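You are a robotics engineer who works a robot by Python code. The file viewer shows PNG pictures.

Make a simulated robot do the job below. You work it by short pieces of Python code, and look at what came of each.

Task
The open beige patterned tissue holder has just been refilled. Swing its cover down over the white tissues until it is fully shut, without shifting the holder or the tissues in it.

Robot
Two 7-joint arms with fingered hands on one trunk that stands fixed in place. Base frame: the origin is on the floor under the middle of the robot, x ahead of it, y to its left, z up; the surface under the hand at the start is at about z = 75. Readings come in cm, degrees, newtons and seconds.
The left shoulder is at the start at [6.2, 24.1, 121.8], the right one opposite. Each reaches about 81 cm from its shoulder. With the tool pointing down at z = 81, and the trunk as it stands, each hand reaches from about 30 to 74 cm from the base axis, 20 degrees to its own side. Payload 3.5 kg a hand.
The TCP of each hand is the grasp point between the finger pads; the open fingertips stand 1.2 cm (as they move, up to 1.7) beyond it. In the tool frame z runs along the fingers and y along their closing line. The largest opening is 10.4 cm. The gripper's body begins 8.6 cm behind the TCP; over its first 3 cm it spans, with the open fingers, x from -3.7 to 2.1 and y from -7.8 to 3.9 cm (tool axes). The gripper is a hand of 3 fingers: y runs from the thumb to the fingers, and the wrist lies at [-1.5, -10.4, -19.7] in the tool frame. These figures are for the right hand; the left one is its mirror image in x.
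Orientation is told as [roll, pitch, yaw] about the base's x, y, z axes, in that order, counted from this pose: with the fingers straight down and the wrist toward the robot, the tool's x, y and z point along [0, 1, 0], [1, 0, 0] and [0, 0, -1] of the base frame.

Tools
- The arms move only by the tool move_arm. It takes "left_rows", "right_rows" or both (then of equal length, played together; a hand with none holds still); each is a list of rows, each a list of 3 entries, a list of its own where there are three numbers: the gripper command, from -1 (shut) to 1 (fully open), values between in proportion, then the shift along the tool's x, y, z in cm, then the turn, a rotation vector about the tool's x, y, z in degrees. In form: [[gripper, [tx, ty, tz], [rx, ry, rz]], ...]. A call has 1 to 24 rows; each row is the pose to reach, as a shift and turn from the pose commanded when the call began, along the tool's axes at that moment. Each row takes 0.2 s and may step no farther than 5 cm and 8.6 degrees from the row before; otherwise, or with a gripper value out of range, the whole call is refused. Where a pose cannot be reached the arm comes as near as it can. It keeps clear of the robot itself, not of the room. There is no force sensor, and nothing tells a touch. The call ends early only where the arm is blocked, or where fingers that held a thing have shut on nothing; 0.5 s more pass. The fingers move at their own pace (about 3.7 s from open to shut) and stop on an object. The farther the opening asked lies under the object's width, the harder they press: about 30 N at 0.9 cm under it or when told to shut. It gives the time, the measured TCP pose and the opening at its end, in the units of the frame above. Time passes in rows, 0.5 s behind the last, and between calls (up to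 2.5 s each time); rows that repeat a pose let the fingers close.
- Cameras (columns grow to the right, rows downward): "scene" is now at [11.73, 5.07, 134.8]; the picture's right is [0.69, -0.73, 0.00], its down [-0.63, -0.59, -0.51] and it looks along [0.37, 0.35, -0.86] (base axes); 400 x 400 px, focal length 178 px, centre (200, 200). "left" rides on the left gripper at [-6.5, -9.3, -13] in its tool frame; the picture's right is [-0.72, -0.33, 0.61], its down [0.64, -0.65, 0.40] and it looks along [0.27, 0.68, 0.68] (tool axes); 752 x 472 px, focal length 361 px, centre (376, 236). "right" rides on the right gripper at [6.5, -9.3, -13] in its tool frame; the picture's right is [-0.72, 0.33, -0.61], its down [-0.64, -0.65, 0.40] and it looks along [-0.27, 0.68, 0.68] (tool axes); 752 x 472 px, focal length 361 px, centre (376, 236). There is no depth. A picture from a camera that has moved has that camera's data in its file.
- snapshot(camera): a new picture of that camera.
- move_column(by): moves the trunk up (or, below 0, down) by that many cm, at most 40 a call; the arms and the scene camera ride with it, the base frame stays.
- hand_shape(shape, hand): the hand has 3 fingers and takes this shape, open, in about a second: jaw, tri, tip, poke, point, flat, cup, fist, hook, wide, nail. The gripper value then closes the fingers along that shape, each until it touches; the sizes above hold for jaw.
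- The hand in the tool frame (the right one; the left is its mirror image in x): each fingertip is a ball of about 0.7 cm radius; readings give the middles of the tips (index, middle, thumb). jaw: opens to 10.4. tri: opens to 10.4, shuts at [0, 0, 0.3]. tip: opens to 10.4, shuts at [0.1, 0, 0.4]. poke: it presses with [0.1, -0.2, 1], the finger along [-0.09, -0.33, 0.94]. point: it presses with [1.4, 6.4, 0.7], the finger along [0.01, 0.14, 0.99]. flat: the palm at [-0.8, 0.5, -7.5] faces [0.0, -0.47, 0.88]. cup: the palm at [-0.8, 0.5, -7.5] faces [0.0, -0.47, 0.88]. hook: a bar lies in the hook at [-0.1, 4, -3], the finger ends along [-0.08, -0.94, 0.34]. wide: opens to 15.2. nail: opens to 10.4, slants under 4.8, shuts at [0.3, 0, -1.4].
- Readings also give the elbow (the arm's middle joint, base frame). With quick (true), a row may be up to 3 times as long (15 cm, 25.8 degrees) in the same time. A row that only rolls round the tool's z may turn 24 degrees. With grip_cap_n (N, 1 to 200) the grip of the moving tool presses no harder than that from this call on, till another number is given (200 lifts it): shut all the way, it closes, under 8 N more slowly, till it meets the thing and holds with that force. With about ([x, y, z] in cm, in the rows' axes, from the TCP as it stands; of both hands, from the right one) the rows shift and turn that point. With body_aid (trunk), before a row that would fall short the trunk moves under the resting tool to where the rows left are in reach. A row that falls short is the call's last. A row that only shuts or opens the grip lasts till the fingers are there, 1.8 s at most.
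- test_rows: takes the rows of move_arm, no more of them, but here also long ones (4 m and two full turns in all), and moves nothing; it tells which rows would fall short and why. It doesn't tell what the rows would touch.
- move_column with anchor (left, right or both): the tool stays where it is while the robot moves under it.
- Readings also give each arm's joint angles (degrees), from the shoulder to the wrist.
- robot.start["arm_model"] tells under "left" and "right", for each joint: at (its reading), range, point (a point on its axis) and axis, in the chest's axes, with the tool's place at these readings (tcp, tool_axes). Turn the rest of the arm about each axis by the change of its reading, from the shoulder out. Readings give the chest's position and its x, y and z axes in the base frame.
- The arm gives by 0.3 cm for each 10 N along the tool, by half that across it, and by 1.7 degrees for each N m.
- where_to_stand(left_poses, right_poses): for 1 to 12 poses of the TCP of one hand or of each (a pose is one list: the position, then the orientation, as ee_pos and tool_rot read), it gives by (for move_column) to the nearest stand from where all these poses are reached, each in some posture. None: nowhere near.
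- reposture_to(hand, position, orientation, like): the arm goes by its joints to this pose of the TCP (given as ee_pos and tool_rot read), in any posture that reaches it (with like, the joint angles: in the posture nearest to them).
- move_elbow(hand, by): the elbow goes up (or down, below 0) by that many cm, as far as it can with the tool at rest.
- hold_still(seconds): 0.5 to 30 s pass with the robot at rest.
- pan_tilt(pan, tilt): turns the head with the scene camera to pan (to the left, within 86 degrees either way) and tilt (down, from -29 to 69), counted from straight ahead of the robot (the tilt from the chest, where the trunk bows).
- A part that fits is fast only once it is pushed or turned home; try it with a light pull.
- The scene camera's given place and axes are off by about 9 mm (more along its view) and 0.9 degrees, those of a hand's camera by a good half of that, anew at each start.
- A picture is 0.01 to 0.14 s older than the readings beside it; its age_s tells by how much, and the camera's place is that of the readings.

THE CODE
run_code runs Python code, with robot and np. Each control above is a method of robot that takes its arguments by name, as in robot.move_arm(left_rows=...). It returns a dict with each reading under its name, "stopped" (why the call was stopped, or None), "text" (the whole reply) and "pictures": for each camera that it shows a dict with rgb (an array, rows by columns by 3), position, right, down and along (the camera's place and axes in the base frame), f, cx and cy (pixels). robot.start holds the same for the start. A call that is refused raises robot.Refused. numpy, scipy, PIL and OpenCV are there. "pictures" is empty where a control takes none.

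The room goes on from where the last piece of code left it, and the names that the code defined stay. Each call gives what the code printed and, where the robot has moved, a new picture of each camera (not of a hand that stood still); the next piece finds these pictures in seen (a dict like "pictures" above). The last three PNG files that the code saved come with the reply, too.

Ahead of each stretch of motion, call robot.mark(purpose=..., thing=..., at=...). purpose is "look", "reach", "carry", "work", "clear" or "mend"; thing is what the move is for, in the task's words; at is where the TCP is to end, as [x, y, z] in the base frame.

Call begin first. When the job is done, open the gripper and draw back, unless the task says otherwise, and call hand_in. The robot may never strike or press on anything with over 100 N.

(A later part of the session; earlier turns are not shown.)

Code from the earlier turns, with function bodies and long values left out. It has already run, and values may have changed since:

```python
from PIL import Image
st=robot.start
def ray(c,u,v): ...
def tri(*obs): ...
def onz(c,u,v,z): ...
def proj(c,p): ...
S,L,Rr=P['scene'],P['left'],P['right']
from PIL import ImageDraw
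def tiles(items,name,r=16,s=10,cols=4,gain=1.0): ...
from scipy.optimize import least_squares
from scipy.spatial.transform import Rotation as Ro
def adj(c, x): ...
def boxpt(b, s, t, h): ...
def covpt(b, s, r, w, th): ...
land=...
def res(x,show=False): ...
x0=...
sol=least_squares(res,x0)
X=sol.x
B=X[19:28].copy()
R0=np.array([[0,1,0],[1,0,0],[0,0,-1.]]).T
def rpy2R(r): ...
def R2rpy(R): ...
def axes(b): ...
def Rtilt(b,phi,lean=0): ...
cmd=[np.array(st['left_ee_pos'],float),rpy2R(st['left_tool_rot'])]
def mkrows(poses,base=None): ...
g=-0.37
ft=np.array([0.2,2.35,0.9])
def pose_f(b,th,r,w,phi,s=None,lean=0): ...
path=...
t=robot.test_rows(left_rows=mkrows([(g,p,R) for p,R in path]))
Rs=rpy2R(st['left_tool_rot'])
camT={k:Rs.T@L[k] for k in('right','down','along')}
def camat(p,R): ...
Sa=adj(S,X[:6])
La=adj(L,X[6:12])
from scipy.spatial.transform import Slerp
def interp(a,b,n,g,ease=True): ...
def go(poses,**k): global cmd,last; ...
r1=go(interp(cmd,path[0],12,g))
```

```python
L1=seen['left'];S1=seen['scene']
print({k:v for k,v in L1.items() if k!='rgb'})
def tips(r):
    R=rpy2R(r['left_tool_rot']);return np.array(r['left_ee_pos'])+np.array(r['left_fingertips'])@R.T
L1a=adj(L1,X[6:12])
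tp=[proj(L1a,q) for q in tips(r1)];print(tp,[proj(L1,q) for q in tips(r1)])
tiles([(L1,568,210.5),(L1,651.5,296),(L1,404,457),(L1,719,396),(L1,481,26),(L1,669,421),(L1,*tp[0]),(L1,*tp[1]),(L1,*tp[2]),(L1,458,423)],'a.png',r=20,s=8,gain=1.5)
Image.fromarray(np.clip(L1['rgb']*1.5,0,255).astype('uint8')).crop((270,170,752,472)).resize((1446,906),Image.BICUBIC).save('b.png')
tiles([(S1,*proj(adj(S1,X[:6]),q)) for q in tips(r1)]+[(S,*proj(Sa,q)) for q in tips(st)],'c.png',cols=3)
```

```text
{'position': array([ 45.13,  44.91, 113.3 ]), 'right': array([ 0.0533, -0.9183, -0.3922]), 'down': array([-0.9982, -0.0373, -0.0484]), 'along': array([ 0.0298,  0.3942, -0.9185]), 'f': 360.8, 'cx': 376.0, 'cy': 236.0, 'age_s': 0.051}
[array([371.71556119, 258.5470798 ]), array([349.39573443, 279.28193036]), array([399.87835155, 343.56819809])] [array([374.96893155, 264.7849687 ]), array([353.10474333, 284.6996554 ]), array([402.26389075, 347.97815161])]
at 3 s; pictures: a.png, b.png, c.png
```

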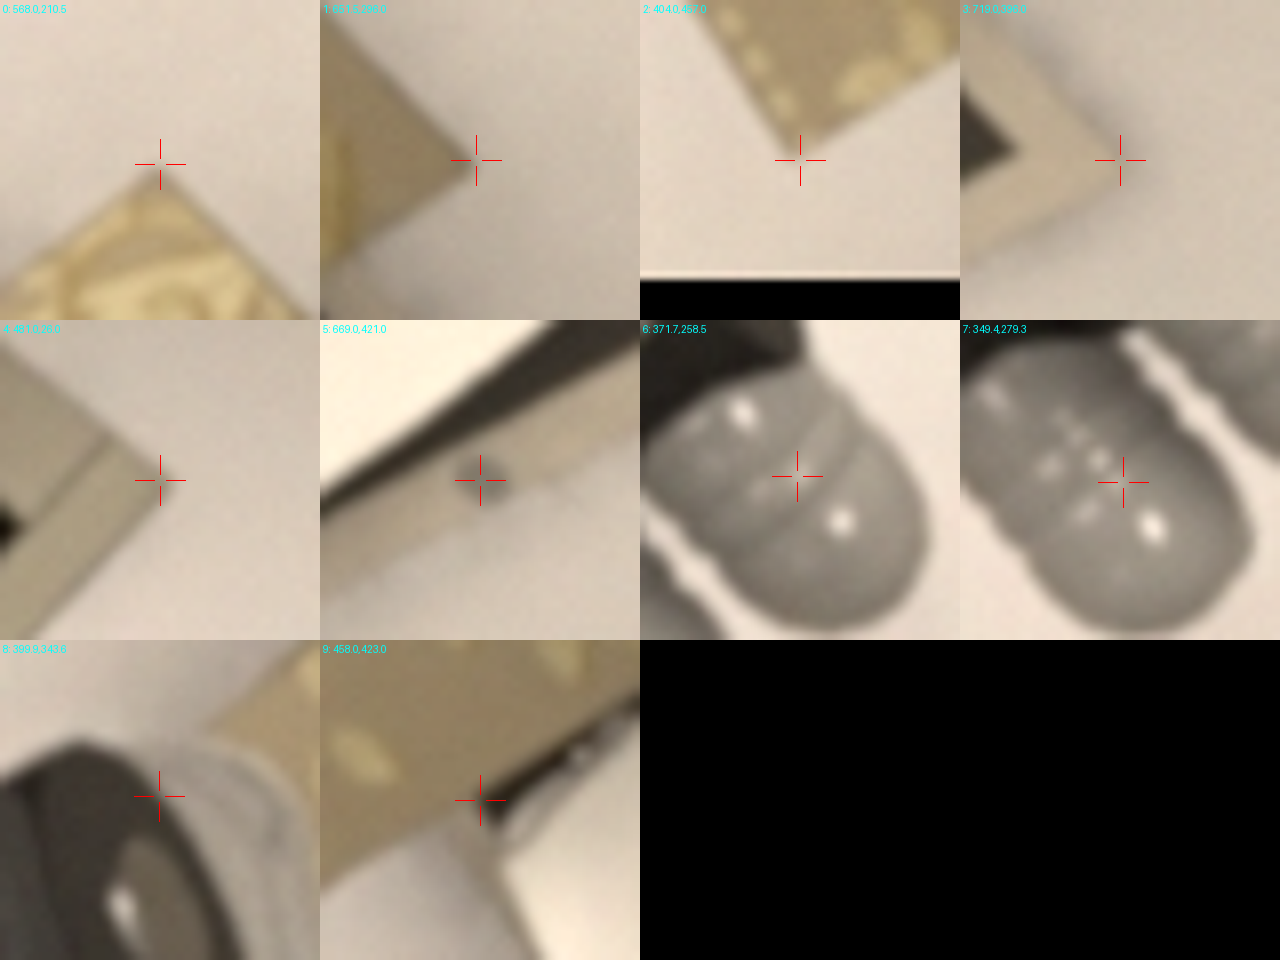

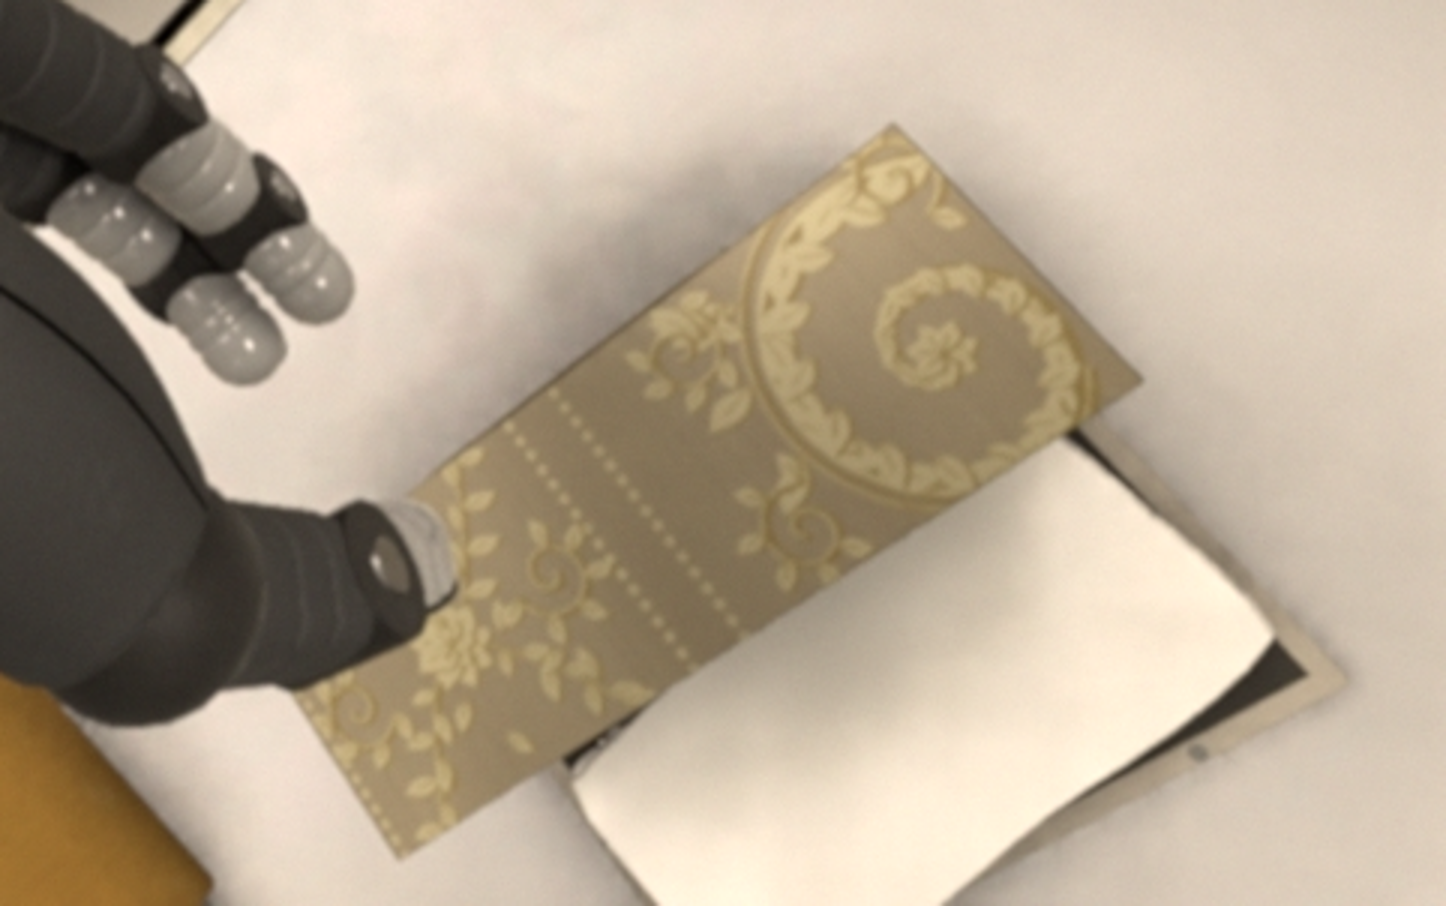

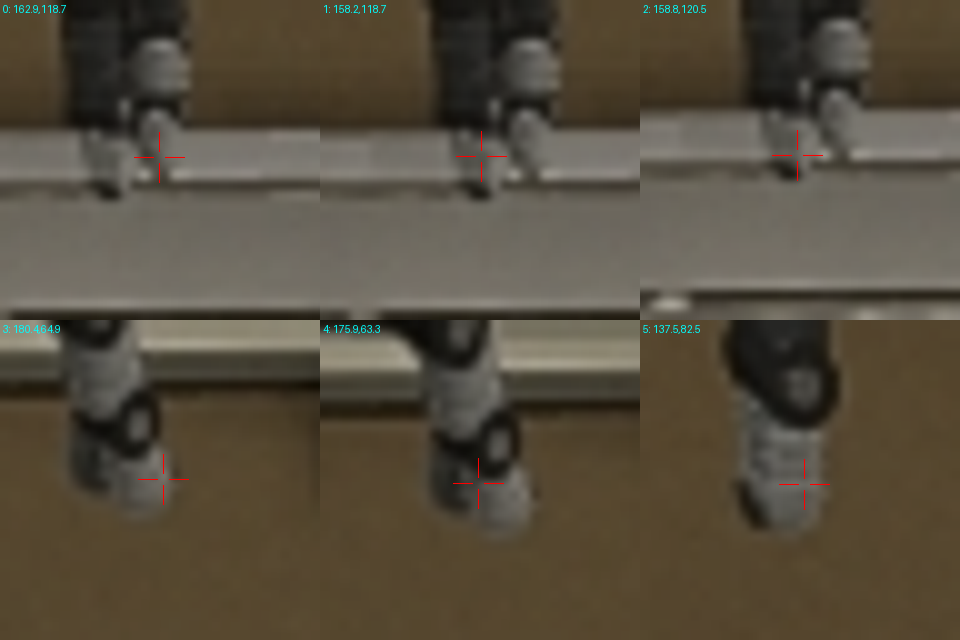

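```python
land['hfr']['L1']=(482.5,26.7)
def res(x,show=False):
    C={'S':adj(S,x[0:6]),'S1':adj(S1,x[0:6]),'L':adj(L,x[6:12]+x[-6:]),'L1':adj(L1,x[6:12]+x[-12:-6]),'R':adj(Rr,x[12:18])}
    r=list(x[0:6]/[.5,.5,.8,.55,.55,.55])+list(x[6:12]/[.3,.3,.45,.3,.3,.3])+list(x[12:18]/[.3,.3,.45,.3,.3,.3])
    r+=list(x[-12:]/([.06,.06,.06,.1,.1,.1]*2))
    zt=x[18];b=x[19:28];Ln,D,H,th,Db=b[4:9]
    r.append((zt-75)/0.5);r.append((b[3]-zt-0.5)/0.3)
    for i,(k,o) in enumerate(land.items()):
        p=np.r_[x[28+2*i:30+2*i],zt+(0.2 if k[0]=='h' else 0)]
        for cn,uv in o.items():
            e=proj(C[cn],p)-uv;r+=list(e/0.6)
            if show:print(k,cn,e.round(1))
    ob=[(covpt(b,0,D,H,th),{'S':(190.2,147.1),'L':(489.2,312.8),'L1':(568,211)}),
        (covpt(b,0,D,0,th),{'S':(189.6,160.8),'L':(548.8,326.2),'L1':(651.5,296.3)}),
        (covpt(b,Ln,D,H,th),{'S':(139.3,146.3)}),
        (covpt(b,Ln,D,0,th),{'S':(135.3,159.4),'L1':(403.5,456.8)}),
        (covpt(b,0,0,0,th),{'L':(573.8,345.3)}),
        (boxpt(b,0,-Db,b[3]),{'S':(188.7,201.3),'L':(685.5,371.5),'L1':(719.3,396.3)}),
        (boxpt(b,Ln,-Db,b[3]),{'S':(138.5,200.3)}),
        (np.r_[x[-14:-12],b[3]],{'S':(178.5,200.1),'L':(678.7,409.8),'L1':(669.3,421)})]
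    for j,(p,o) in enumerate(ob):
        for cn,uv in o.items():
            e=proj(C[cn],p)-uv;r+=list(e/0.6)
            if show:print(j,cn,p.round(1),e.round(1))
    for cn,p,uv,sg in [('L1',tips(r1)[0],(375,265),2.5),('L1',tips(r1)[1],(352.4,285.2),2.5),('S',tips(st)[2],(135.5,84),1),('S',tips(st)[0],(178.2,66),1),('S1',tips(r1)[2],(157.8,120.3),1)]:
        e=proj(C[cn],p)-uv;r+=list(e/sg)
        if show:print('tip',cn,e.round(1))
    return np.array(r)
sol=least_squares(res,np.r_[X[:40],32,34,np.zeros(12)]);X2=sol.x
res(X2,True);print(X2[:18].round(2).reshape(3,6),X2[18:28].round(2),sol.cost)
print(np.sqrt(np.diag(np.linalg.inv(sol.jac.T@sol.jac)))[18:28].round(2))
```

```text
foot S [0.3 0.6]
foot L [-0.1  0.3]
foot R [ 0.1 -0. ]
hfr S [-0.1  0.4]
hfr L [0.1 0.7]
hfr L1 [ 0.1 -0.4]
hbr S [-0.3 -0.3]
hbr L [ 0.1 -0.1]
seam S [ 0.7 -0.5]
seam R [-0.2  0.1]
corner S [ 0.2 -0. ]
corner L [-0.   0.1]
paper S [ 0.  -0.2]
paper L [0.1 0.3]
paper R [ 0.3 -0.1]
0 S [48.  42.9 86.3] [-0.   0.3]
0 L [48.  42.9 86.3] [0.5 0.2]
0 L1 [48.  42.9 86.3] [-0.4 -0. ]
1 S [42.9 38.3 86.4] [-0.5 -0.4]
1 L [42.9 38.3 86.4] [-0.2 -0.6]
1 L1 [42.9 38.3 86.4] [0.1 0.4]
2 S [34.7 57.8 86.3] [-0.3 -0.1]
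3 S [29.6 53.2 86.4] [-0.  -0.2]
3 L1 [29.6 53.2 86.4] [ 0.1 -0.2]
4 L [42.8 38.2 75.5] [-0.1 -0.4]
5 S [34.6 30.8 75.5] [ 0.1 -0.1]
5 L [34.6 30.8 75.5] [-0.5  0.1]
5 L1 [34.6 30.8 75.5] [0.3 0.2]
6 S [21.2 45.8 75.5] [-0.6 -0.3]
7 S [32.  34.  75.5] [-0.1  0.5]
7 L [32.  34.  75.5] [0.4 0.1]
7 L1 [32.  34.  75.5] [-0.2 -0.5]
tip L1 [-1.3 -0.4]
tip L1 [-1.3  0.1]
tip S [0.7 0. ]
tip S [ 0.6 -0. ]
tip S1 [0.3 0.7]
[[ 0.98 -0.19 -1.36 -0.18  0.29 -0.1 ]
 [-0.04  0.06  0.65 -0.18  0.42  0.31]
 [ 0.2   0.01 -0.39 -0.06  0.24  0.02]] [75.16 42.79 38.18 41.84 75.5  20.   10.91  6.87 90.82 11.  ] 18.54000702200791
[0.29 0.12 0.13 0.24 0.22 0.15 0.13 0.06 0.47 0.09]
at 3 s; pictures: none, as the robot has not moved
```

```python
B=X2[19:28].copy();D=10.95;H=B[6];th0=B[7]
ft=np.array([0.3,2.33,0.37])
pre=pose_f(B,th0,9.4,H+0.7+0.55,55-th0)
robot.mark(purpose='reach',thing='cover of the tissue holder',at=pre[0].round(1).tolist())
r2=go(interp(cmd,pre,8,g))
def incover(p,th,b=None):
    b=B if b is None else b
    n,e,z=axes(b);q=p-np.array([b[0],b[1],b[3]]);t,h=q@n,q@z;a=np.radians(th)
    return np.array([q@e,-t*np.cos(a)+h*np.sin(a),t*np.sin(a)+h*np.cos(a)]).round(2)
print([incover(p,th0) for p in tips(r2)])
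```

```text
stopped None cmd [41.22 49.8  86.45] [ 0.  35.8 41.8]
left_ee_pos [41.17, 50.11, 86.51]
left_tool_rot [0.4, 35.8, 42.1]
left_width 3.35
left_fingertips [[-0.52, 2.35, 0.36], [1.14, 2.31, 0.38], [-0.06, -2.38, 0.34]]
left_joint angles [-58.8, 116.1, 23.7, 79.3, 111.9, -49.7, 43.4]
left_elbow [20.17, 50.53, 125.21]
chest position [4.24, 0.11, 122.1]
[array([9.45, 9.46, 8.31]), array([11.11,  9.48,  8.27]), array([ 9.9 , 12.19,  4.45])]
at 5 s; pictures: scene, left
```

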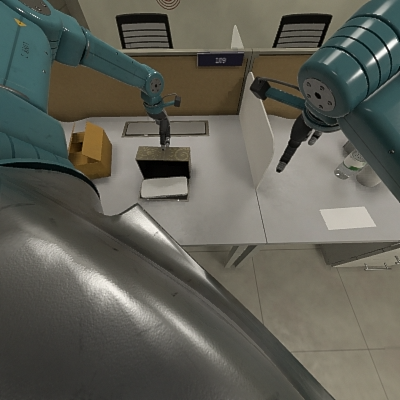

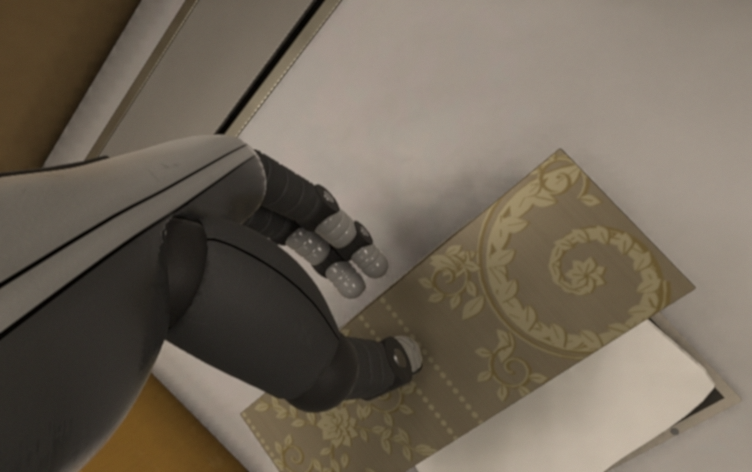

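```python
def overlay(c,x,th,name,s=2,crop=None,gain=1.4):
    ca=adj(c,x);im=Image.fromarray(np.clip(c['rgb']*gain,0,255).astype('uint8'))
    crop=crop or (0,0,im.width,im.height)
    im=im.crop(crop);im=im.resize((im.width*s,im.height*s),Image.BICUBIC);d=ImageDraw.Draw(im)
    def ln(p,q,col):
        pts=[tuple((proj(ca,p+(q-p)*u)-crop[:2])*s) for u in np.linspace(0,1,10) if (p+(q-p)*u-ca['position'])@ca['along']>1]
        d.line(pts,fill=col)
    Ln=B[4]
    if th is not None:
        for s_ in(0,Ln):
            q=[covpt(B,s_,r,w,th) for r,w in[(0,0),(D,0),(D,H),(0,H),(0,0)]]
            for a,b in zip(q,q[1:]):ln(a,b,'red')
        for r,w in[(D,0),(D,H),(0,H)]:ln(covpt(B,0,r,w,th),covpt(B,Ln,r,w,th),'red')
        q=[boxpt(B,s_,t,B[3]) for s_,t in[(0,0),(0,-11),(Ln,-11),(Ln,0)]]
        for a,b in zip(q,q[1:]):ln(a,b,'cyan')
    im.save(name)
L2=seen['left'];S2=seen['scene']
overlay(L2,X2[6:12],th0,'a.png')
```

```text
at 5 s; pictures: a.png
```

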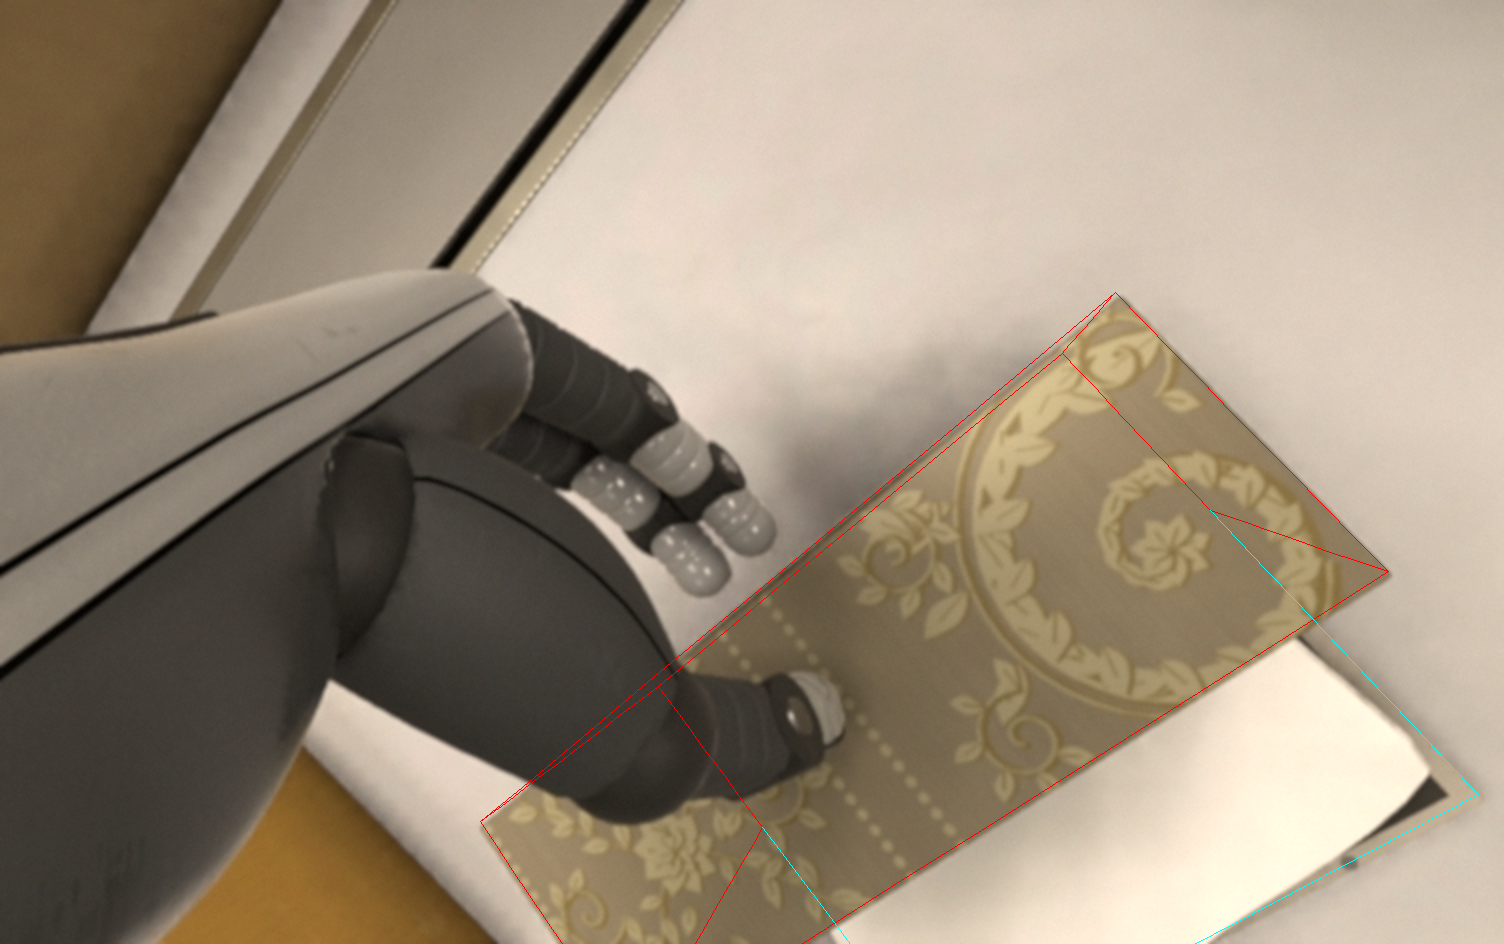

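```python
poses=[]
for th,gap,r_ in [(th0,0.3,9.4),(90.3,0.0,9.4),(89,-0.1,9.42),(87,-0.1,9.44),(84.5,-0.1,9.46),(82,-0.1,9.48),(80,-0.1,9.5)]:
    poses.append((g,*pose_f(B,th,r_,H+0.7+gap,55-th)))
robot.mark(purpose='work',thing='cover of the tissue holder',at=poses[-1][1].round(1).tolist())
r3=go(poses)
print([incover(p,80) for p in tips(r3)])
overlay(r3['pictures']['left'],X2[6:12],80,'a.png')
overlay(r3['pictures']['scene'],X2[0:6],80,'b.png',s=9,crop=(115,125,215,215))
```

```text
stopped None cmd [39.11 47.91 87.47] [ 0.  25.  41.8]
left_ee_pos [39.06, 48.05, 87.55]
left_tool_rot [0.3, 25.2, 42.1]
left_width 3.37
left_fingertips [[-0.6, 2.36, 0.38], [1.11, 2.38, 0.39], [-0.06, -2.38, 0.34]]
left_joint angles [-39.0, 109.7, 9.1, 101.2, 83.7, -45.5, 69.5]
left_elbow [15.6, 52.38, 127.27]
chest position [4.26, 0.12, 122.1]
[array([9.25, 9.53, 7.55]), array([10.96,  9.52,  7.56]), array([ 9.77, 12.3 ,  3.7 ])]
Traceback (most recent call last):
  File "code12", line 8, in <module>
    overlay(r3['pictures']['left'],X2[6:12],80,'a.png')
            ~~~~~~~~~~~~~~^^^^^^^^
KeyError: 'left'
at 7 s; pictures: scene, left
```

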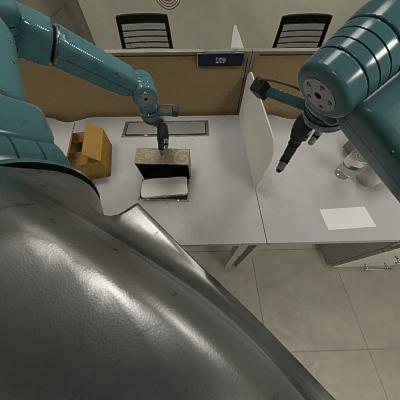

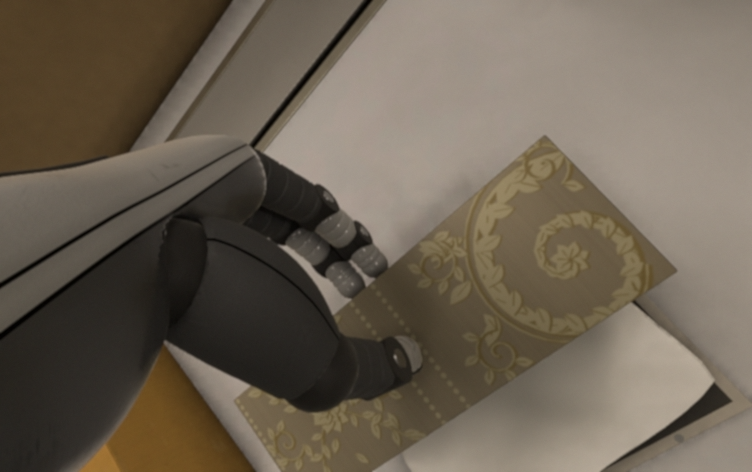

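```python
L3=seen['left'];S3=seen['scene']
overlay(L3,X2[6:12],80,'a.png')
def side(cs,name,crop=(125,135,205,215),s=8):
    w,h=crop[2]-crop[0],crop[3]-crop[1]
    im=Image.new('RGB',(w*s*len(cs),h*s))
    for i,c in enumerate(cs):
        t=Image.fromarray(c['rgb']).crop(crop).resize((w*s,h*s),Image.BICUBIC);d=ImageDraw.Draw(t)
        for u,v in[(178.5,200.1),(148.1,199.4),(187.5,193.5),(186.8,176.5)]:
            x,y=(u-crop[0])*s,(v-crop[1])*s;d.ellipse((x-12,y-12,x+12,y+12),outline='red')
        im.paste(t,(i*w*s,0))
    im.save(name)
side([S,S3],'b.png')
```

```text
at 7 s; pictures: a.png, b.png
```

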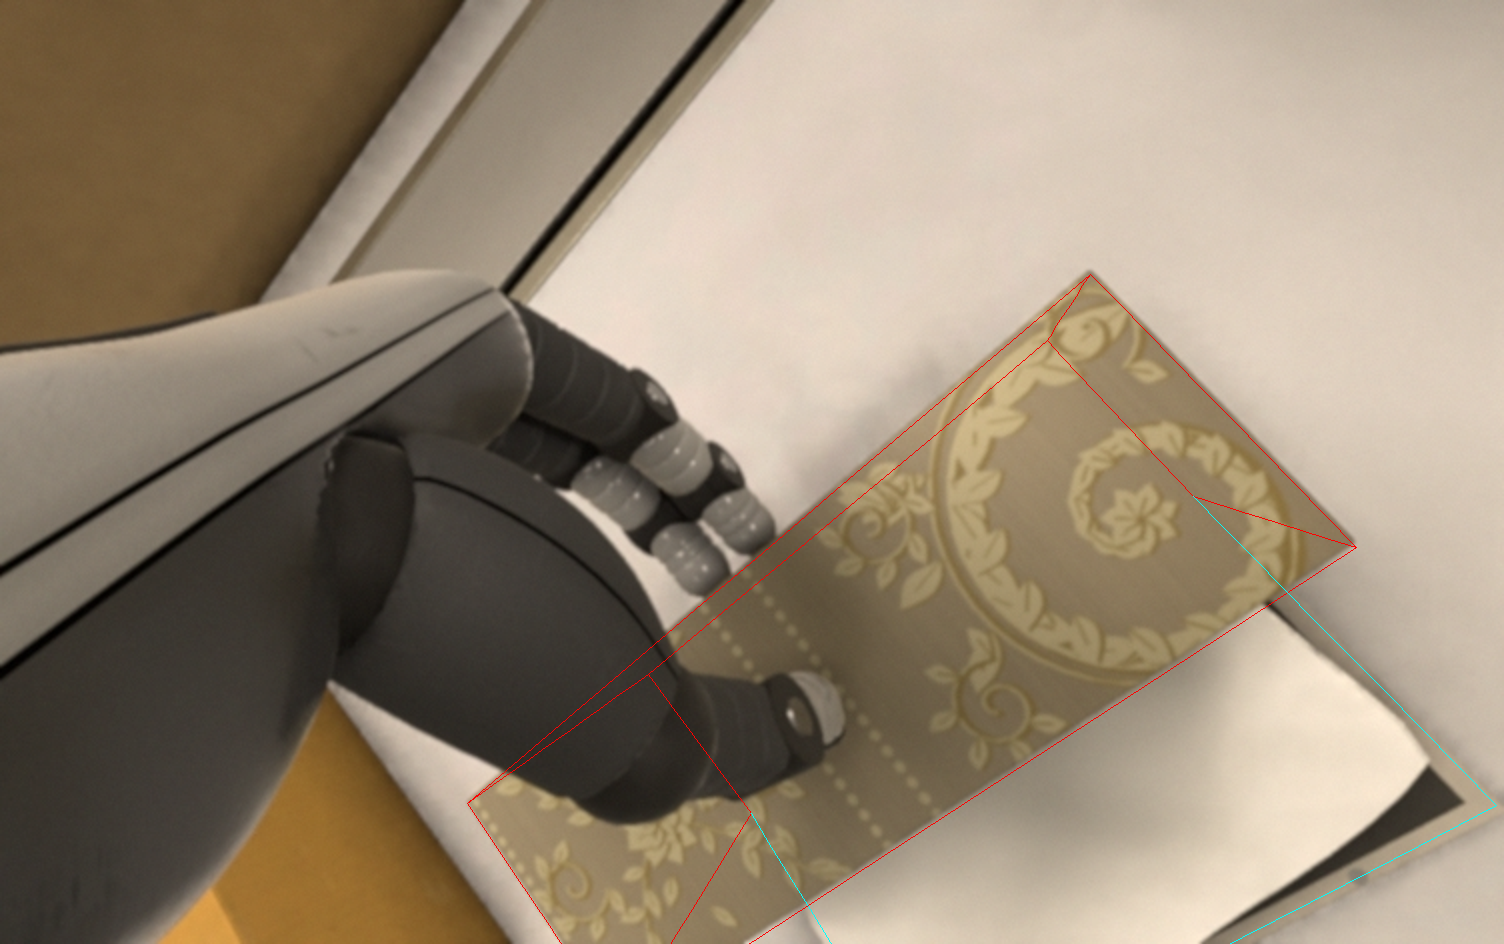

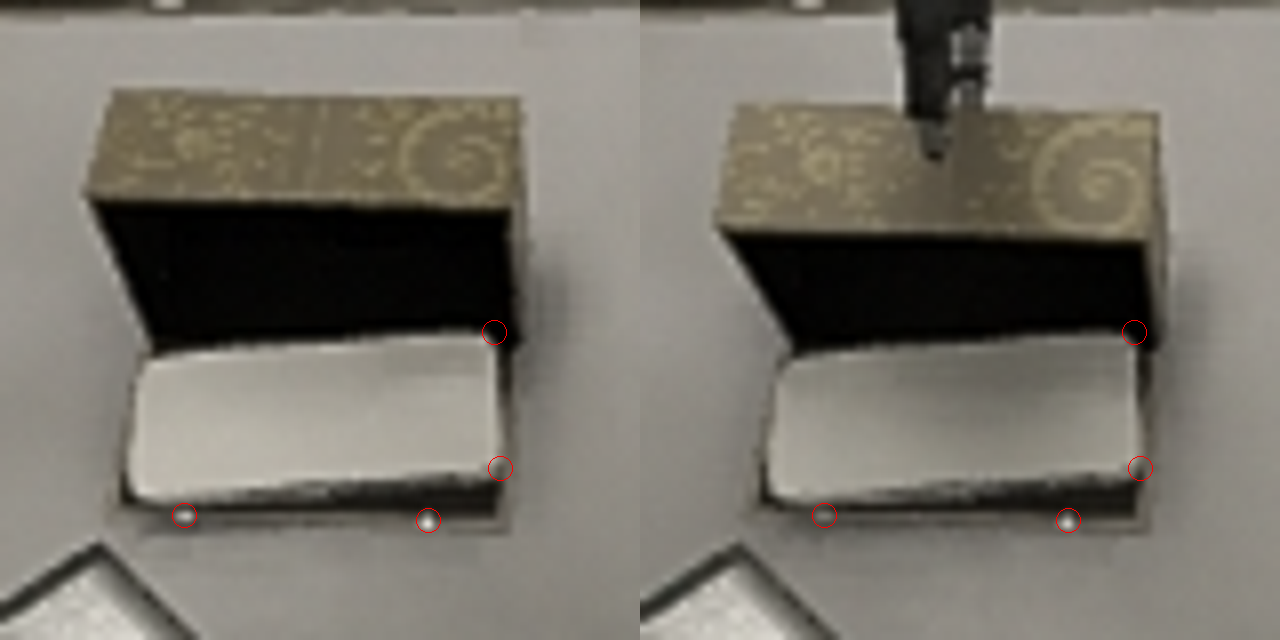

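```python
poses=[]
N=16
for i in range(1,N+1):
    u=i/N;ue=0.5*u+0.5*(0.5-0.5*np.cos(np.pi*u))
    th=80-40*ue
    poses.append((g,*pose_f(B,th,9.5,H+0.6,55+1.5*min(1,ue*1.5)-th)))
robot.mark(purpose='work',thing='cover of the tissue holder',at=poses[-1][1].round(1).tolist())
r4=go(poses)
print([incover(p,40) for p in tips(r4)])
```

```text
stopped None cmd [32.73 42.2  87.02] [ -0.  -16.5  41.8]
left_ee_pos [32.61, 42.33, 87.09]
left_tool_rot [0.3, -16.4, 41.5]
left_width 3.36
left_fingertips [[-0.6, 2.36, 0.38], [1.11, 2.38, 0.39], [-0.02, -2.55, 0.32]]
left_joint angles [-18.5, 82.0, -25.5, 140.6, -9.0, -85.9, 115.4]
left_elbow [6.15, 53.46, 115.76]
chest position [4.22, 0.11, 122.1]
[array([9.26, 9.52, 7.54]), array([10.97,  9.5 ,  7.56]), array([ 9.87, 12.28,  3.48])]
at 10 s; pictures: scene, left
```

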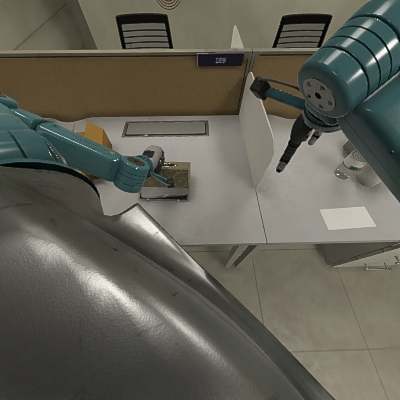

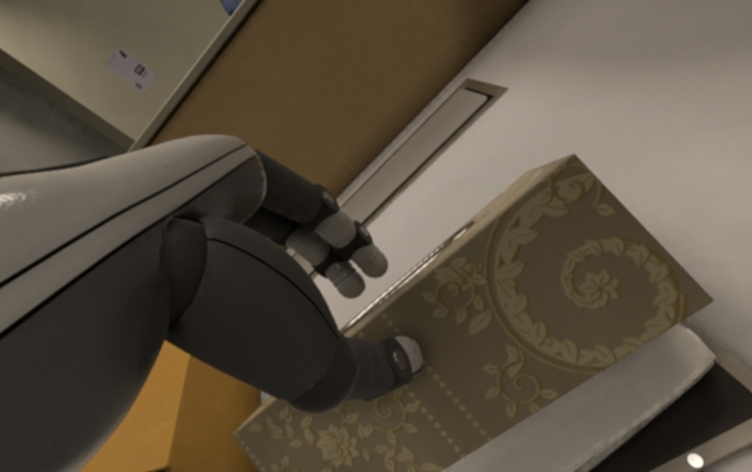

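```python
L4=seen['left'];S4=seen['scene']
def fit_th(c,obs,t0):
    ca=adj(c,X2[6:12])
    f=lambda x:np.concatenate([proj(ca,covpt(B,*k,x[0]))-uv for k,uv in obs])
    s=least_squares(f,[t0]);return s.x[0],s.fun.round(1)
th4,e=fit_th(L4,[((0,D,H),(574,154)),((0,D,0),(713,300)),((20,D,H),(234,434))],35);print(th4,e)
print([incover(p,th4) for p in tips(r4)])
overlay(L4,X2[6:12],th4,'a.png',gain=1.8)
side([S,S4],'b.png')
```

```text
32.96544445824047 [ 0.5  3.1 -3.3 -0.1  5.6 -1. ]
[array([9.26, 8.52, 8.64]), array([10.97,  8.5 ,  8.66]), array([ 9.87, 11.76,  4.96])]
at 10 s; pictures: a.png, b.png
```

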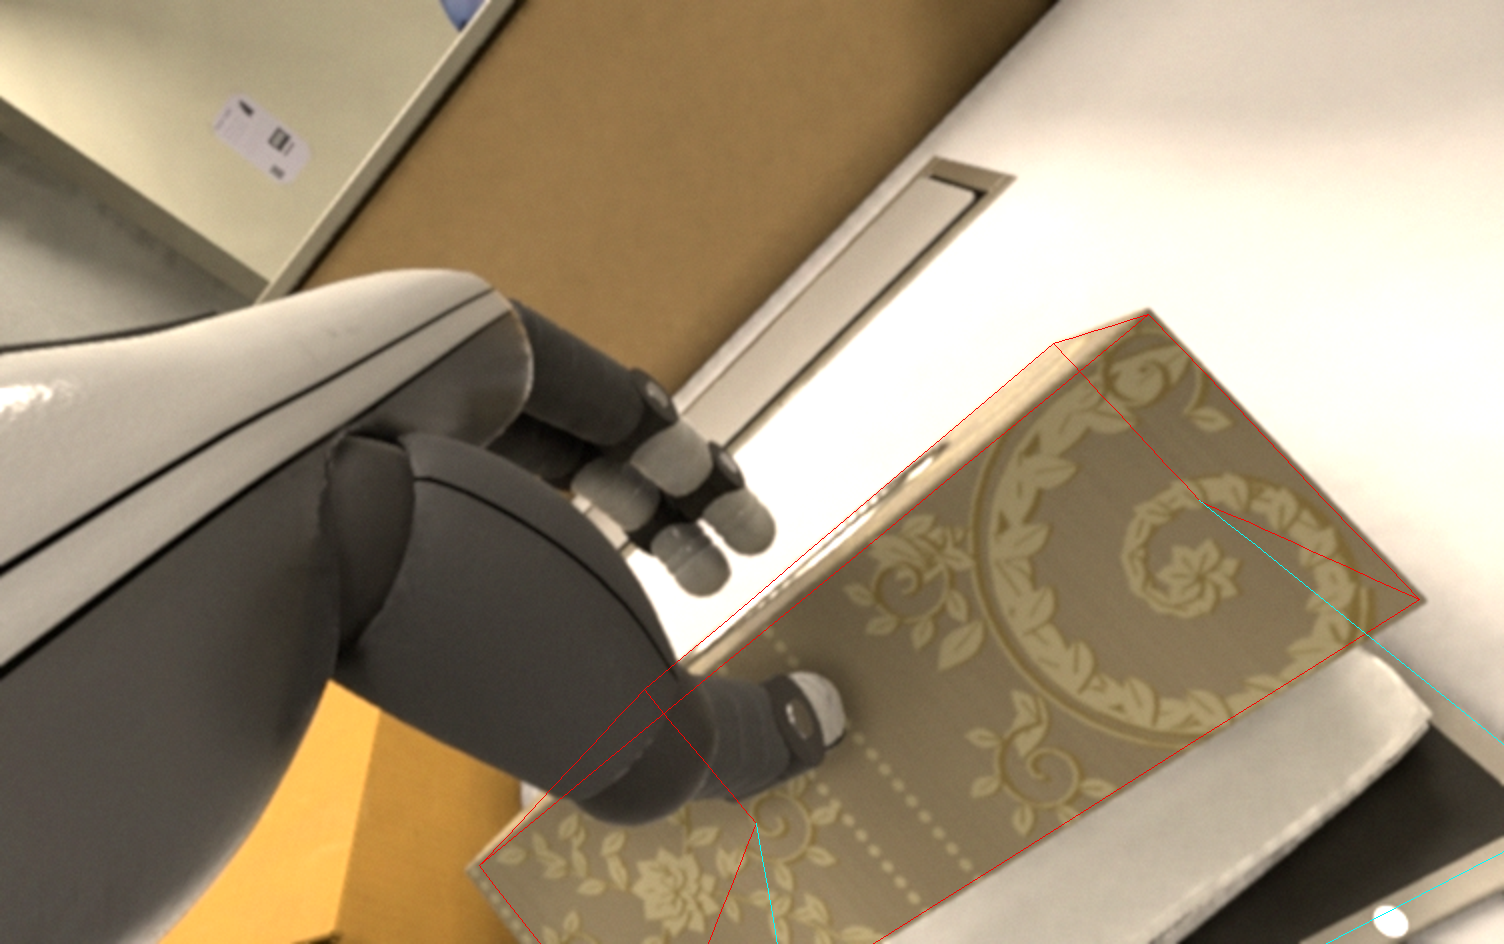

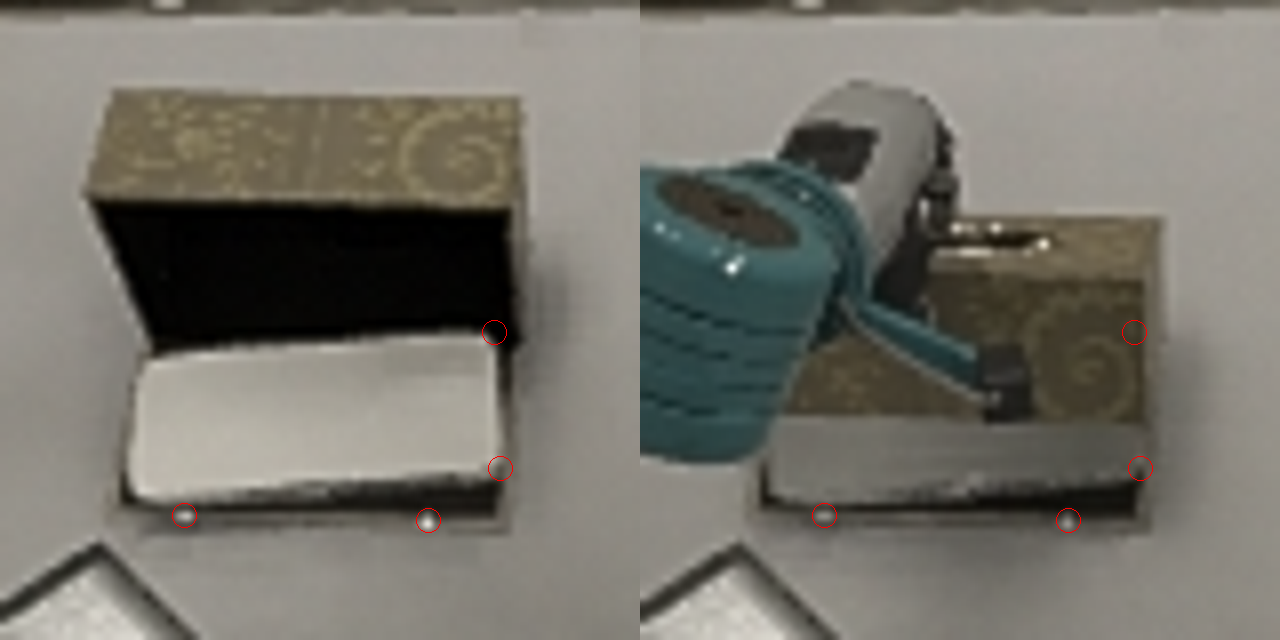

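```python
tt=np.array([-0.04,-2.47,0.33])
pt=cmd[0]+cmd[1]@tt
s_,r_,w_=incover(pt,0);Rr0=np.hypot(r_,w_);a0=np.degrees(np.arctan2(w_,r_));print(s_,Rr0,a0,a0-th4)
aE=a0-th4-0.5
poses=[];N=18
for i in range(1,N+1):
    u=i/N;ue=0.3*u+0.7*(0.5-0.5*np.cos(np.pi*u))
    a=np.radians(a0+(aE-a0)*ue);Rad=Rr0+0.15*ue
    R=Rtilt(B,16.5+(38-16.5)*ue)
    p=covpt(B,s_,Rad*np.cos(a),Rad*np.sin(a),0)-R@tt
    poses.append((g,p,R))
    if i%3==0:print(p.round(1),incover(p+R@tt,max(0,th4*(1-ue))),incover(p+R@ft,max(0,th4*(1-ue))),'wrist',(p+R@[1.5,-10.4,-19.7]).round(1),'cam',(p+R@[-6.5,-9.3,-13]).round(1))
print(robot.test_rows(left_rows=mkrows(poses))['text'])
```

```text
9.66 12.669573789200646 55.9712792270909 23.005834768850434
[32.3 41.8 86.7] [ 9.66 11.68  4.95] [10.    8.46  8.51] wrist [ 19.2  32.1 102.1] cam [26.9 28.3 96.1]
[31.4 41.  86. ] [ 9.66 11.71  4.94] [10.    8.37  8.38] wrist [ 17.7  30.7 100.3] cam [25.7 27.2 94.5]
[30.5 40.2 85. ] [ 9.66 11.75  4.93] [10.    8.26  8.22] wrist [15.9 29.1 97.7] cam [24.2 25.9 92.3]
[29.6 39.4 83.8] [ 9.66 11.79  4.92] [10.    8.15  8.05] wrist [14.3 27.7 95. ] cam [23.  24.7 89.9]
[29.1 38.9 82.8] [ 9.66 11.83  4.91] [10.    8.08  7.91] wrist [13.2 26.7 92.6] cam [22.1 24.  87.9]
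[28.8 38.7 82.2] [ 9.66 11.84  4.91] [10.    8.04  7.83] wrist [12.6 26.2 91.3] cam [21.7 23.6 86.7]
every row is in reach
left fingertips at the last pose, as now bent (base frame): [[30.7, 39.8, 83.3], [29.5, 41.1, 83.3], [27.3, 37.7, 80.4]]
at 10 s; pictures: scene
```

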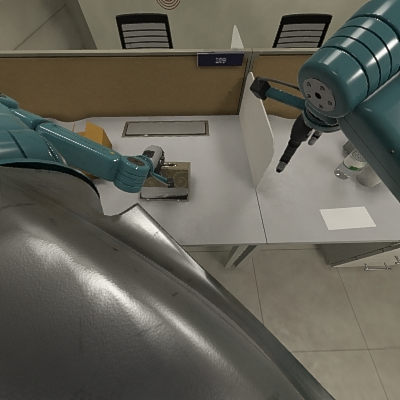

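```python
aE=a0-th4
poses=[];N=18
for i in range(1,N+1):
    u=i/N;ue=0.3*u+0.7*(0.5-0.5*np.cos(np.pi*u))
    a=np.radians(a0+(aE-a0)*ue);Rad=Rr0+0.27*ue
    R=Rtilt(B,16.5+(37-16.5)*ue)
    p=covpt(B,s_,Rad*np.cos(a),Rad*np.sin(a),0)-R@tt
    poses.append((g,p,R))
robot.mark(purpose='work',thing='cover of the tissue holder',at=poses[-1][1].round(1).tolist())
r5=go(poses)
print([incover(p,0) for p in tips(r5)])
```

```text
stopped None cmd [28.76 38.65 82.31] [  0.  -37.   41.8]
left_ee_pos [28.57, 38.82, 82.22]
left_tool_rot [0.4, -37.1, 41.3]
left_width 3.32
left_fingertips [[-0.6, 2.36, 0.38], [1.11, 2.38, 0.39], [-0.03, -2.36, 0.24]]
left_joint angles [-20.4, 55.6, -43.6, 127.5, -57.2, -95.1, 113.2]
left_elbow [-0.34, 47.72, 104.28]
chest position [4.24, 0.11, 122.1]
[array([9.34, 8.06, 7.84]), array([11.05,  8.03,  7.85]), array([ 9.94, 11.9 ,  5.11])]
at 14 s; pictures: scene, left
```

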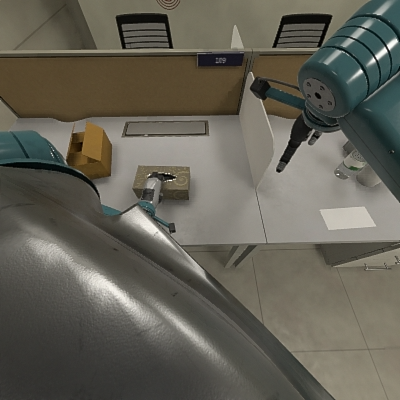

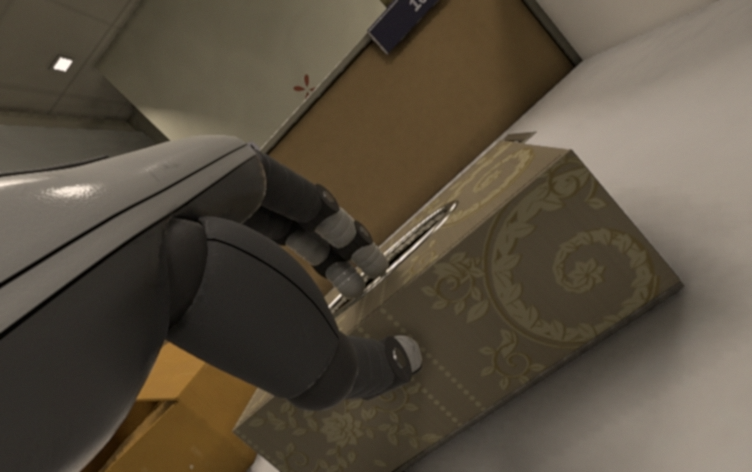

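```python
L5=seen['left'];S5=seen['scene']
print(fit_th(L5,[((0,D,H),(571,149)),((0,D,0),(682,283)),((20,D,H),(233,431)),((0,0,H),(503,139))],1))
overlay(L5,X2[6:12],0,'a.png',gain=1.8)
overlay(L5,X2[6:12],None,'b.png',s=4,crop=(400,240,720,472),gain=2.5)
```

```text
(np.float64(0.3724735416783237), array([ 0.5,  1.6, -0.5, -1.5,  2.4, -1.6, -0.9,  3.6]))
at 14 s; pictures: a.png, b.png
```

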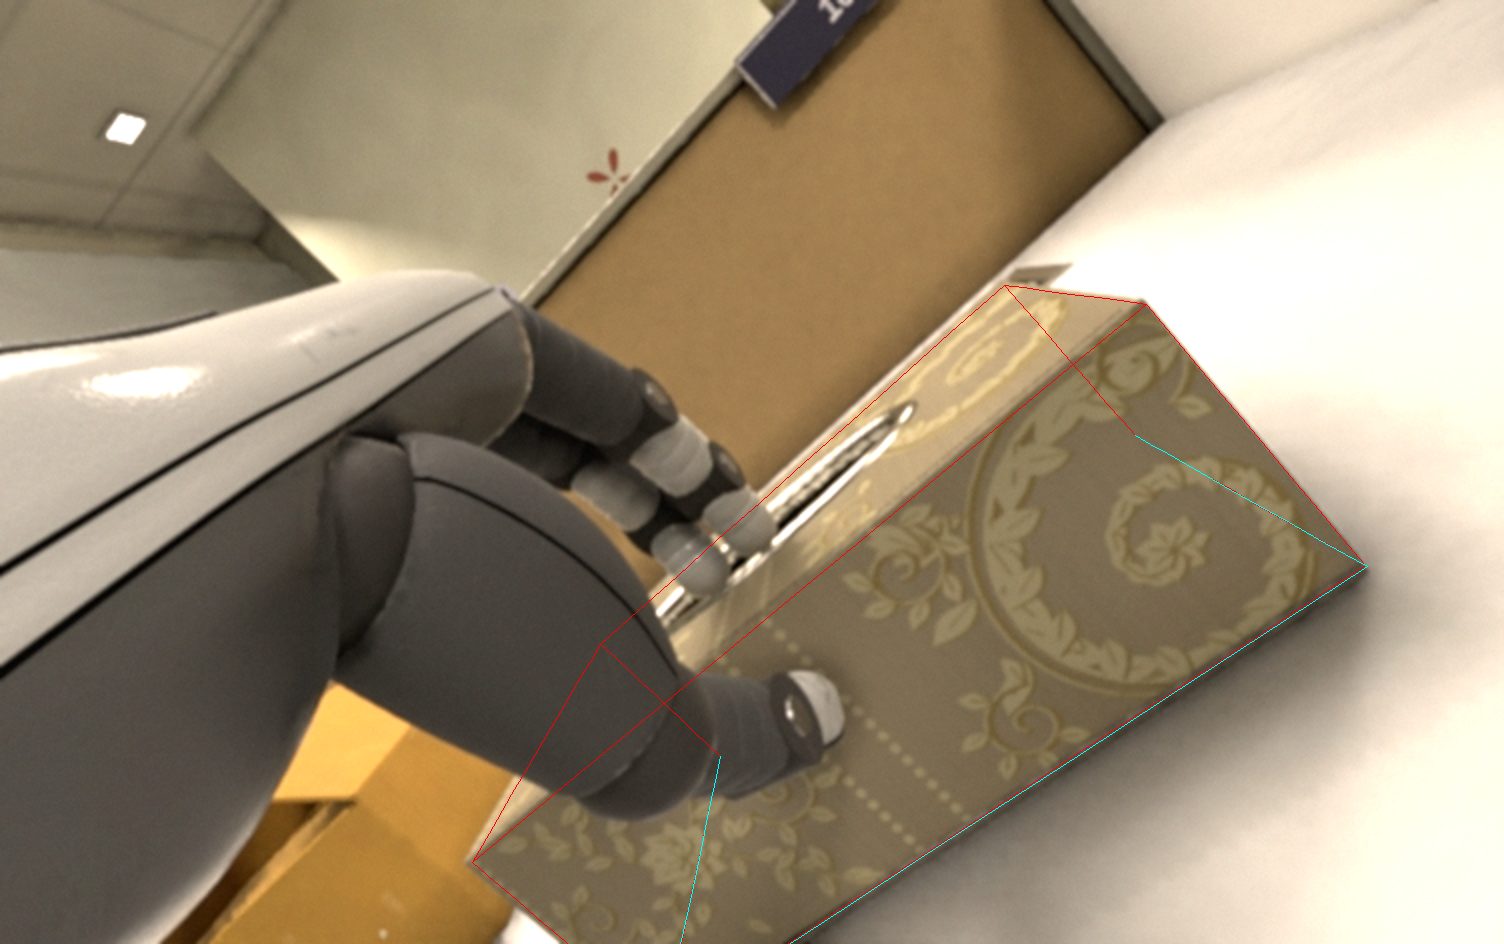

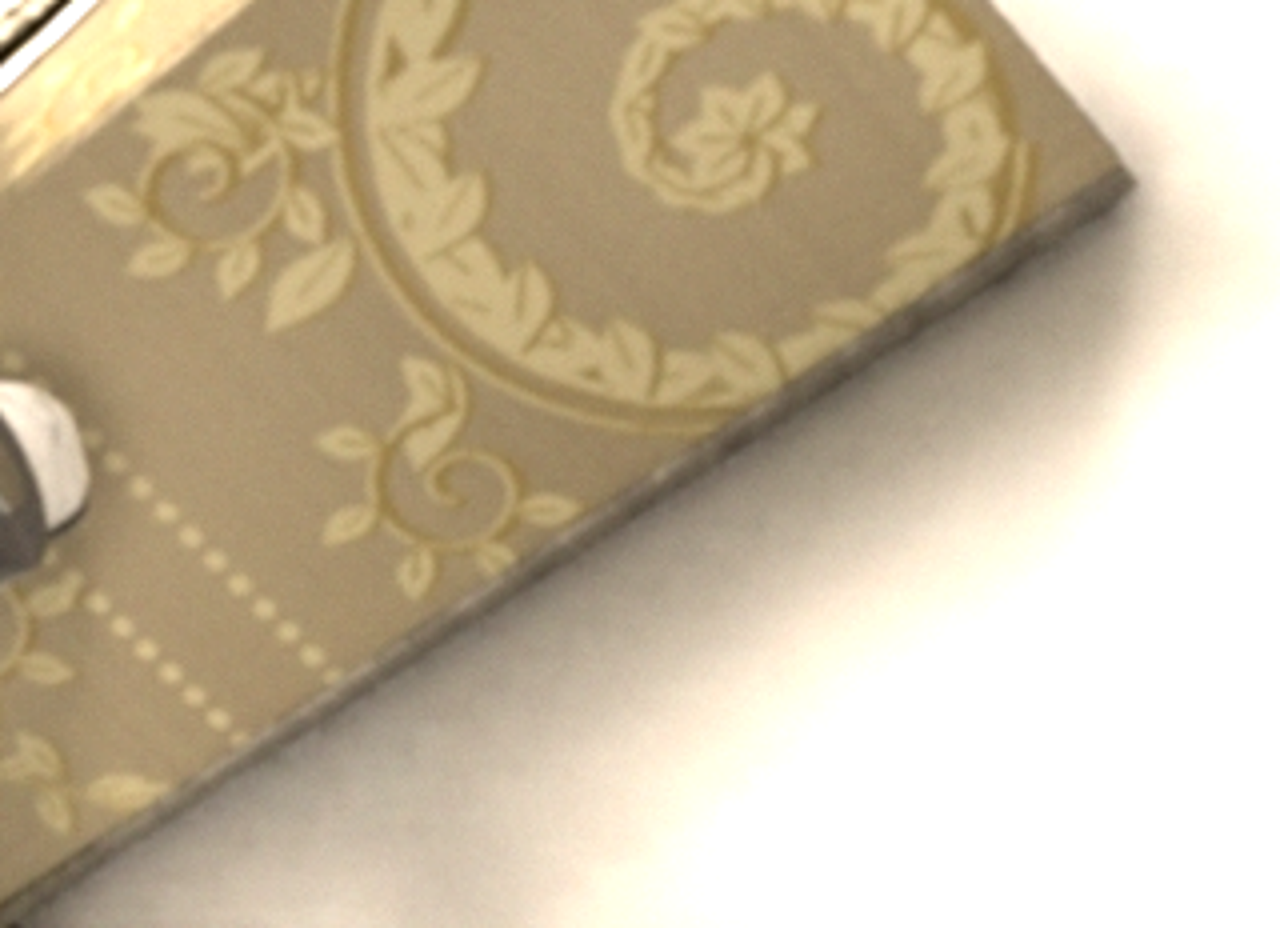

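```python
import cv2
ims=[L5['rgb'].astype(float)]+[robot.snapshot(camera='left')['pictures']['left']['rgb'].astype(float) for _ in range(2)]
av=np.mean(ims,0).astype('float32')
ca=adj(L5,X2[6:12])
ss=np.arange(14,-1.5,-0.012);hh=np.arange(2.5,-2,-0.012)
pts=np.array([boxpt(B,s,-11,B[3]) for s in ss])[None]+hh[:,None,None]*np.array([0,0,1.])
q=pts-ca['position'];z=q@ca['along']
u=376+ca['f']*(q@ca['right'])/z-.5;v=236+ca['f']*(q@ca['down'])/z-.5
Image.fromarray(np.clip(cv2.remap(av,u.astype('float32'),v.astype('float32'),cv2.INTER_CUBIC)*2.8,0,255).astype('uint8')).save('a.png')
n,e_,zz=axes(B)
p0=cmd[0];p3=p0+zz*13+n*6
p1=p0-n*2.5+zz*4;p2=p0+zz*9+n*0.5
ret=[];N=12
for i in range(1,N+1):
    u_=0.5-0.5*np.cos(np.pi*i/N)
    p=(1-u_)**3*p0+3*u_*(1-u_)**2*p1+3*u_**2*(1-u_)*p2+u_**3*p3
    R=Rtilt(B,37-32*u_)
    ret.append((1.0,p,R));print(p.round(1),incover(p+R@tt,0),incover(p+R@ft,0),np.linalg.norm(p+R@[1.5,-10.4,-19.7]-[6.2,24.1,121.8]).round(1))
print(robot.test_rows(left_rows=mkrows(ret))['text'])
```

```text
[28.7 38.6 82.5] [ 9.66 12.05  5.28] [10.    8.17  8.1 ] 30.4
[28.4 38.4 83.1] [ 9.66 12.4   5.94] [10.    8.44  8.65] 29.3
[28.2 38.1 84.1] [ 9.66 12.8   7.02] [10.    8.72  9.56] 27.5
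[28.1 38.1 85.5] [ 9.66 13.03  8.48] [10.    8.81 10.77] 25.3
[28.3 38.2 87.1] [ 9.66 12.9  10.22] [10.    8.54 12.22] 23.0
[28.8 38.6 88.8] [ 9.66 12.32 12.11] [10.    7.83 13.8 ] 20.9
[29.6 39.4 90.5] [ 9.66 11.34 14.02] [10.    6.73 15.37] 19.7
[30.5 40.2 92.2] [ 9.66 10.08 15.77] [10.    5.39 16.81] 19.4
[31.6 41.2 93.5] [ 9.66  8.76 17.25] [10.    4.02 18.02] 20.0
[32.4 41.9 94.5] [ 9.66  7.62 18.36] [10.    2.85 18.91] 20.9
[33.  42.5 95.1] [ 9.66  6.84 19.03] [10.    2.06 19.46] 21.7
[33.2 42.7 95.3] [ 9.66  6.57 19.26] [10.    1.78 19.64] 22.0
left hand would fall short: row 5, 6, 7, 8, 9, 10, 11, 12 (row 5: joint 4 at its end (1 is at the shoulder); short by 0.4 cm and 1.0 degrees; the last pose is in reach with the trunk moved by 5.0 cm; with body_aid the robot looks for a place from which the rows are in reach)
left fingertips at the last pose, as now bent (base frame): [[35.4, 44.0, 95.1], [34.2, 45.3, 95.1], [31.4, 41.2, 94.8]]
at 14 s; pictures: scene, a.png
```

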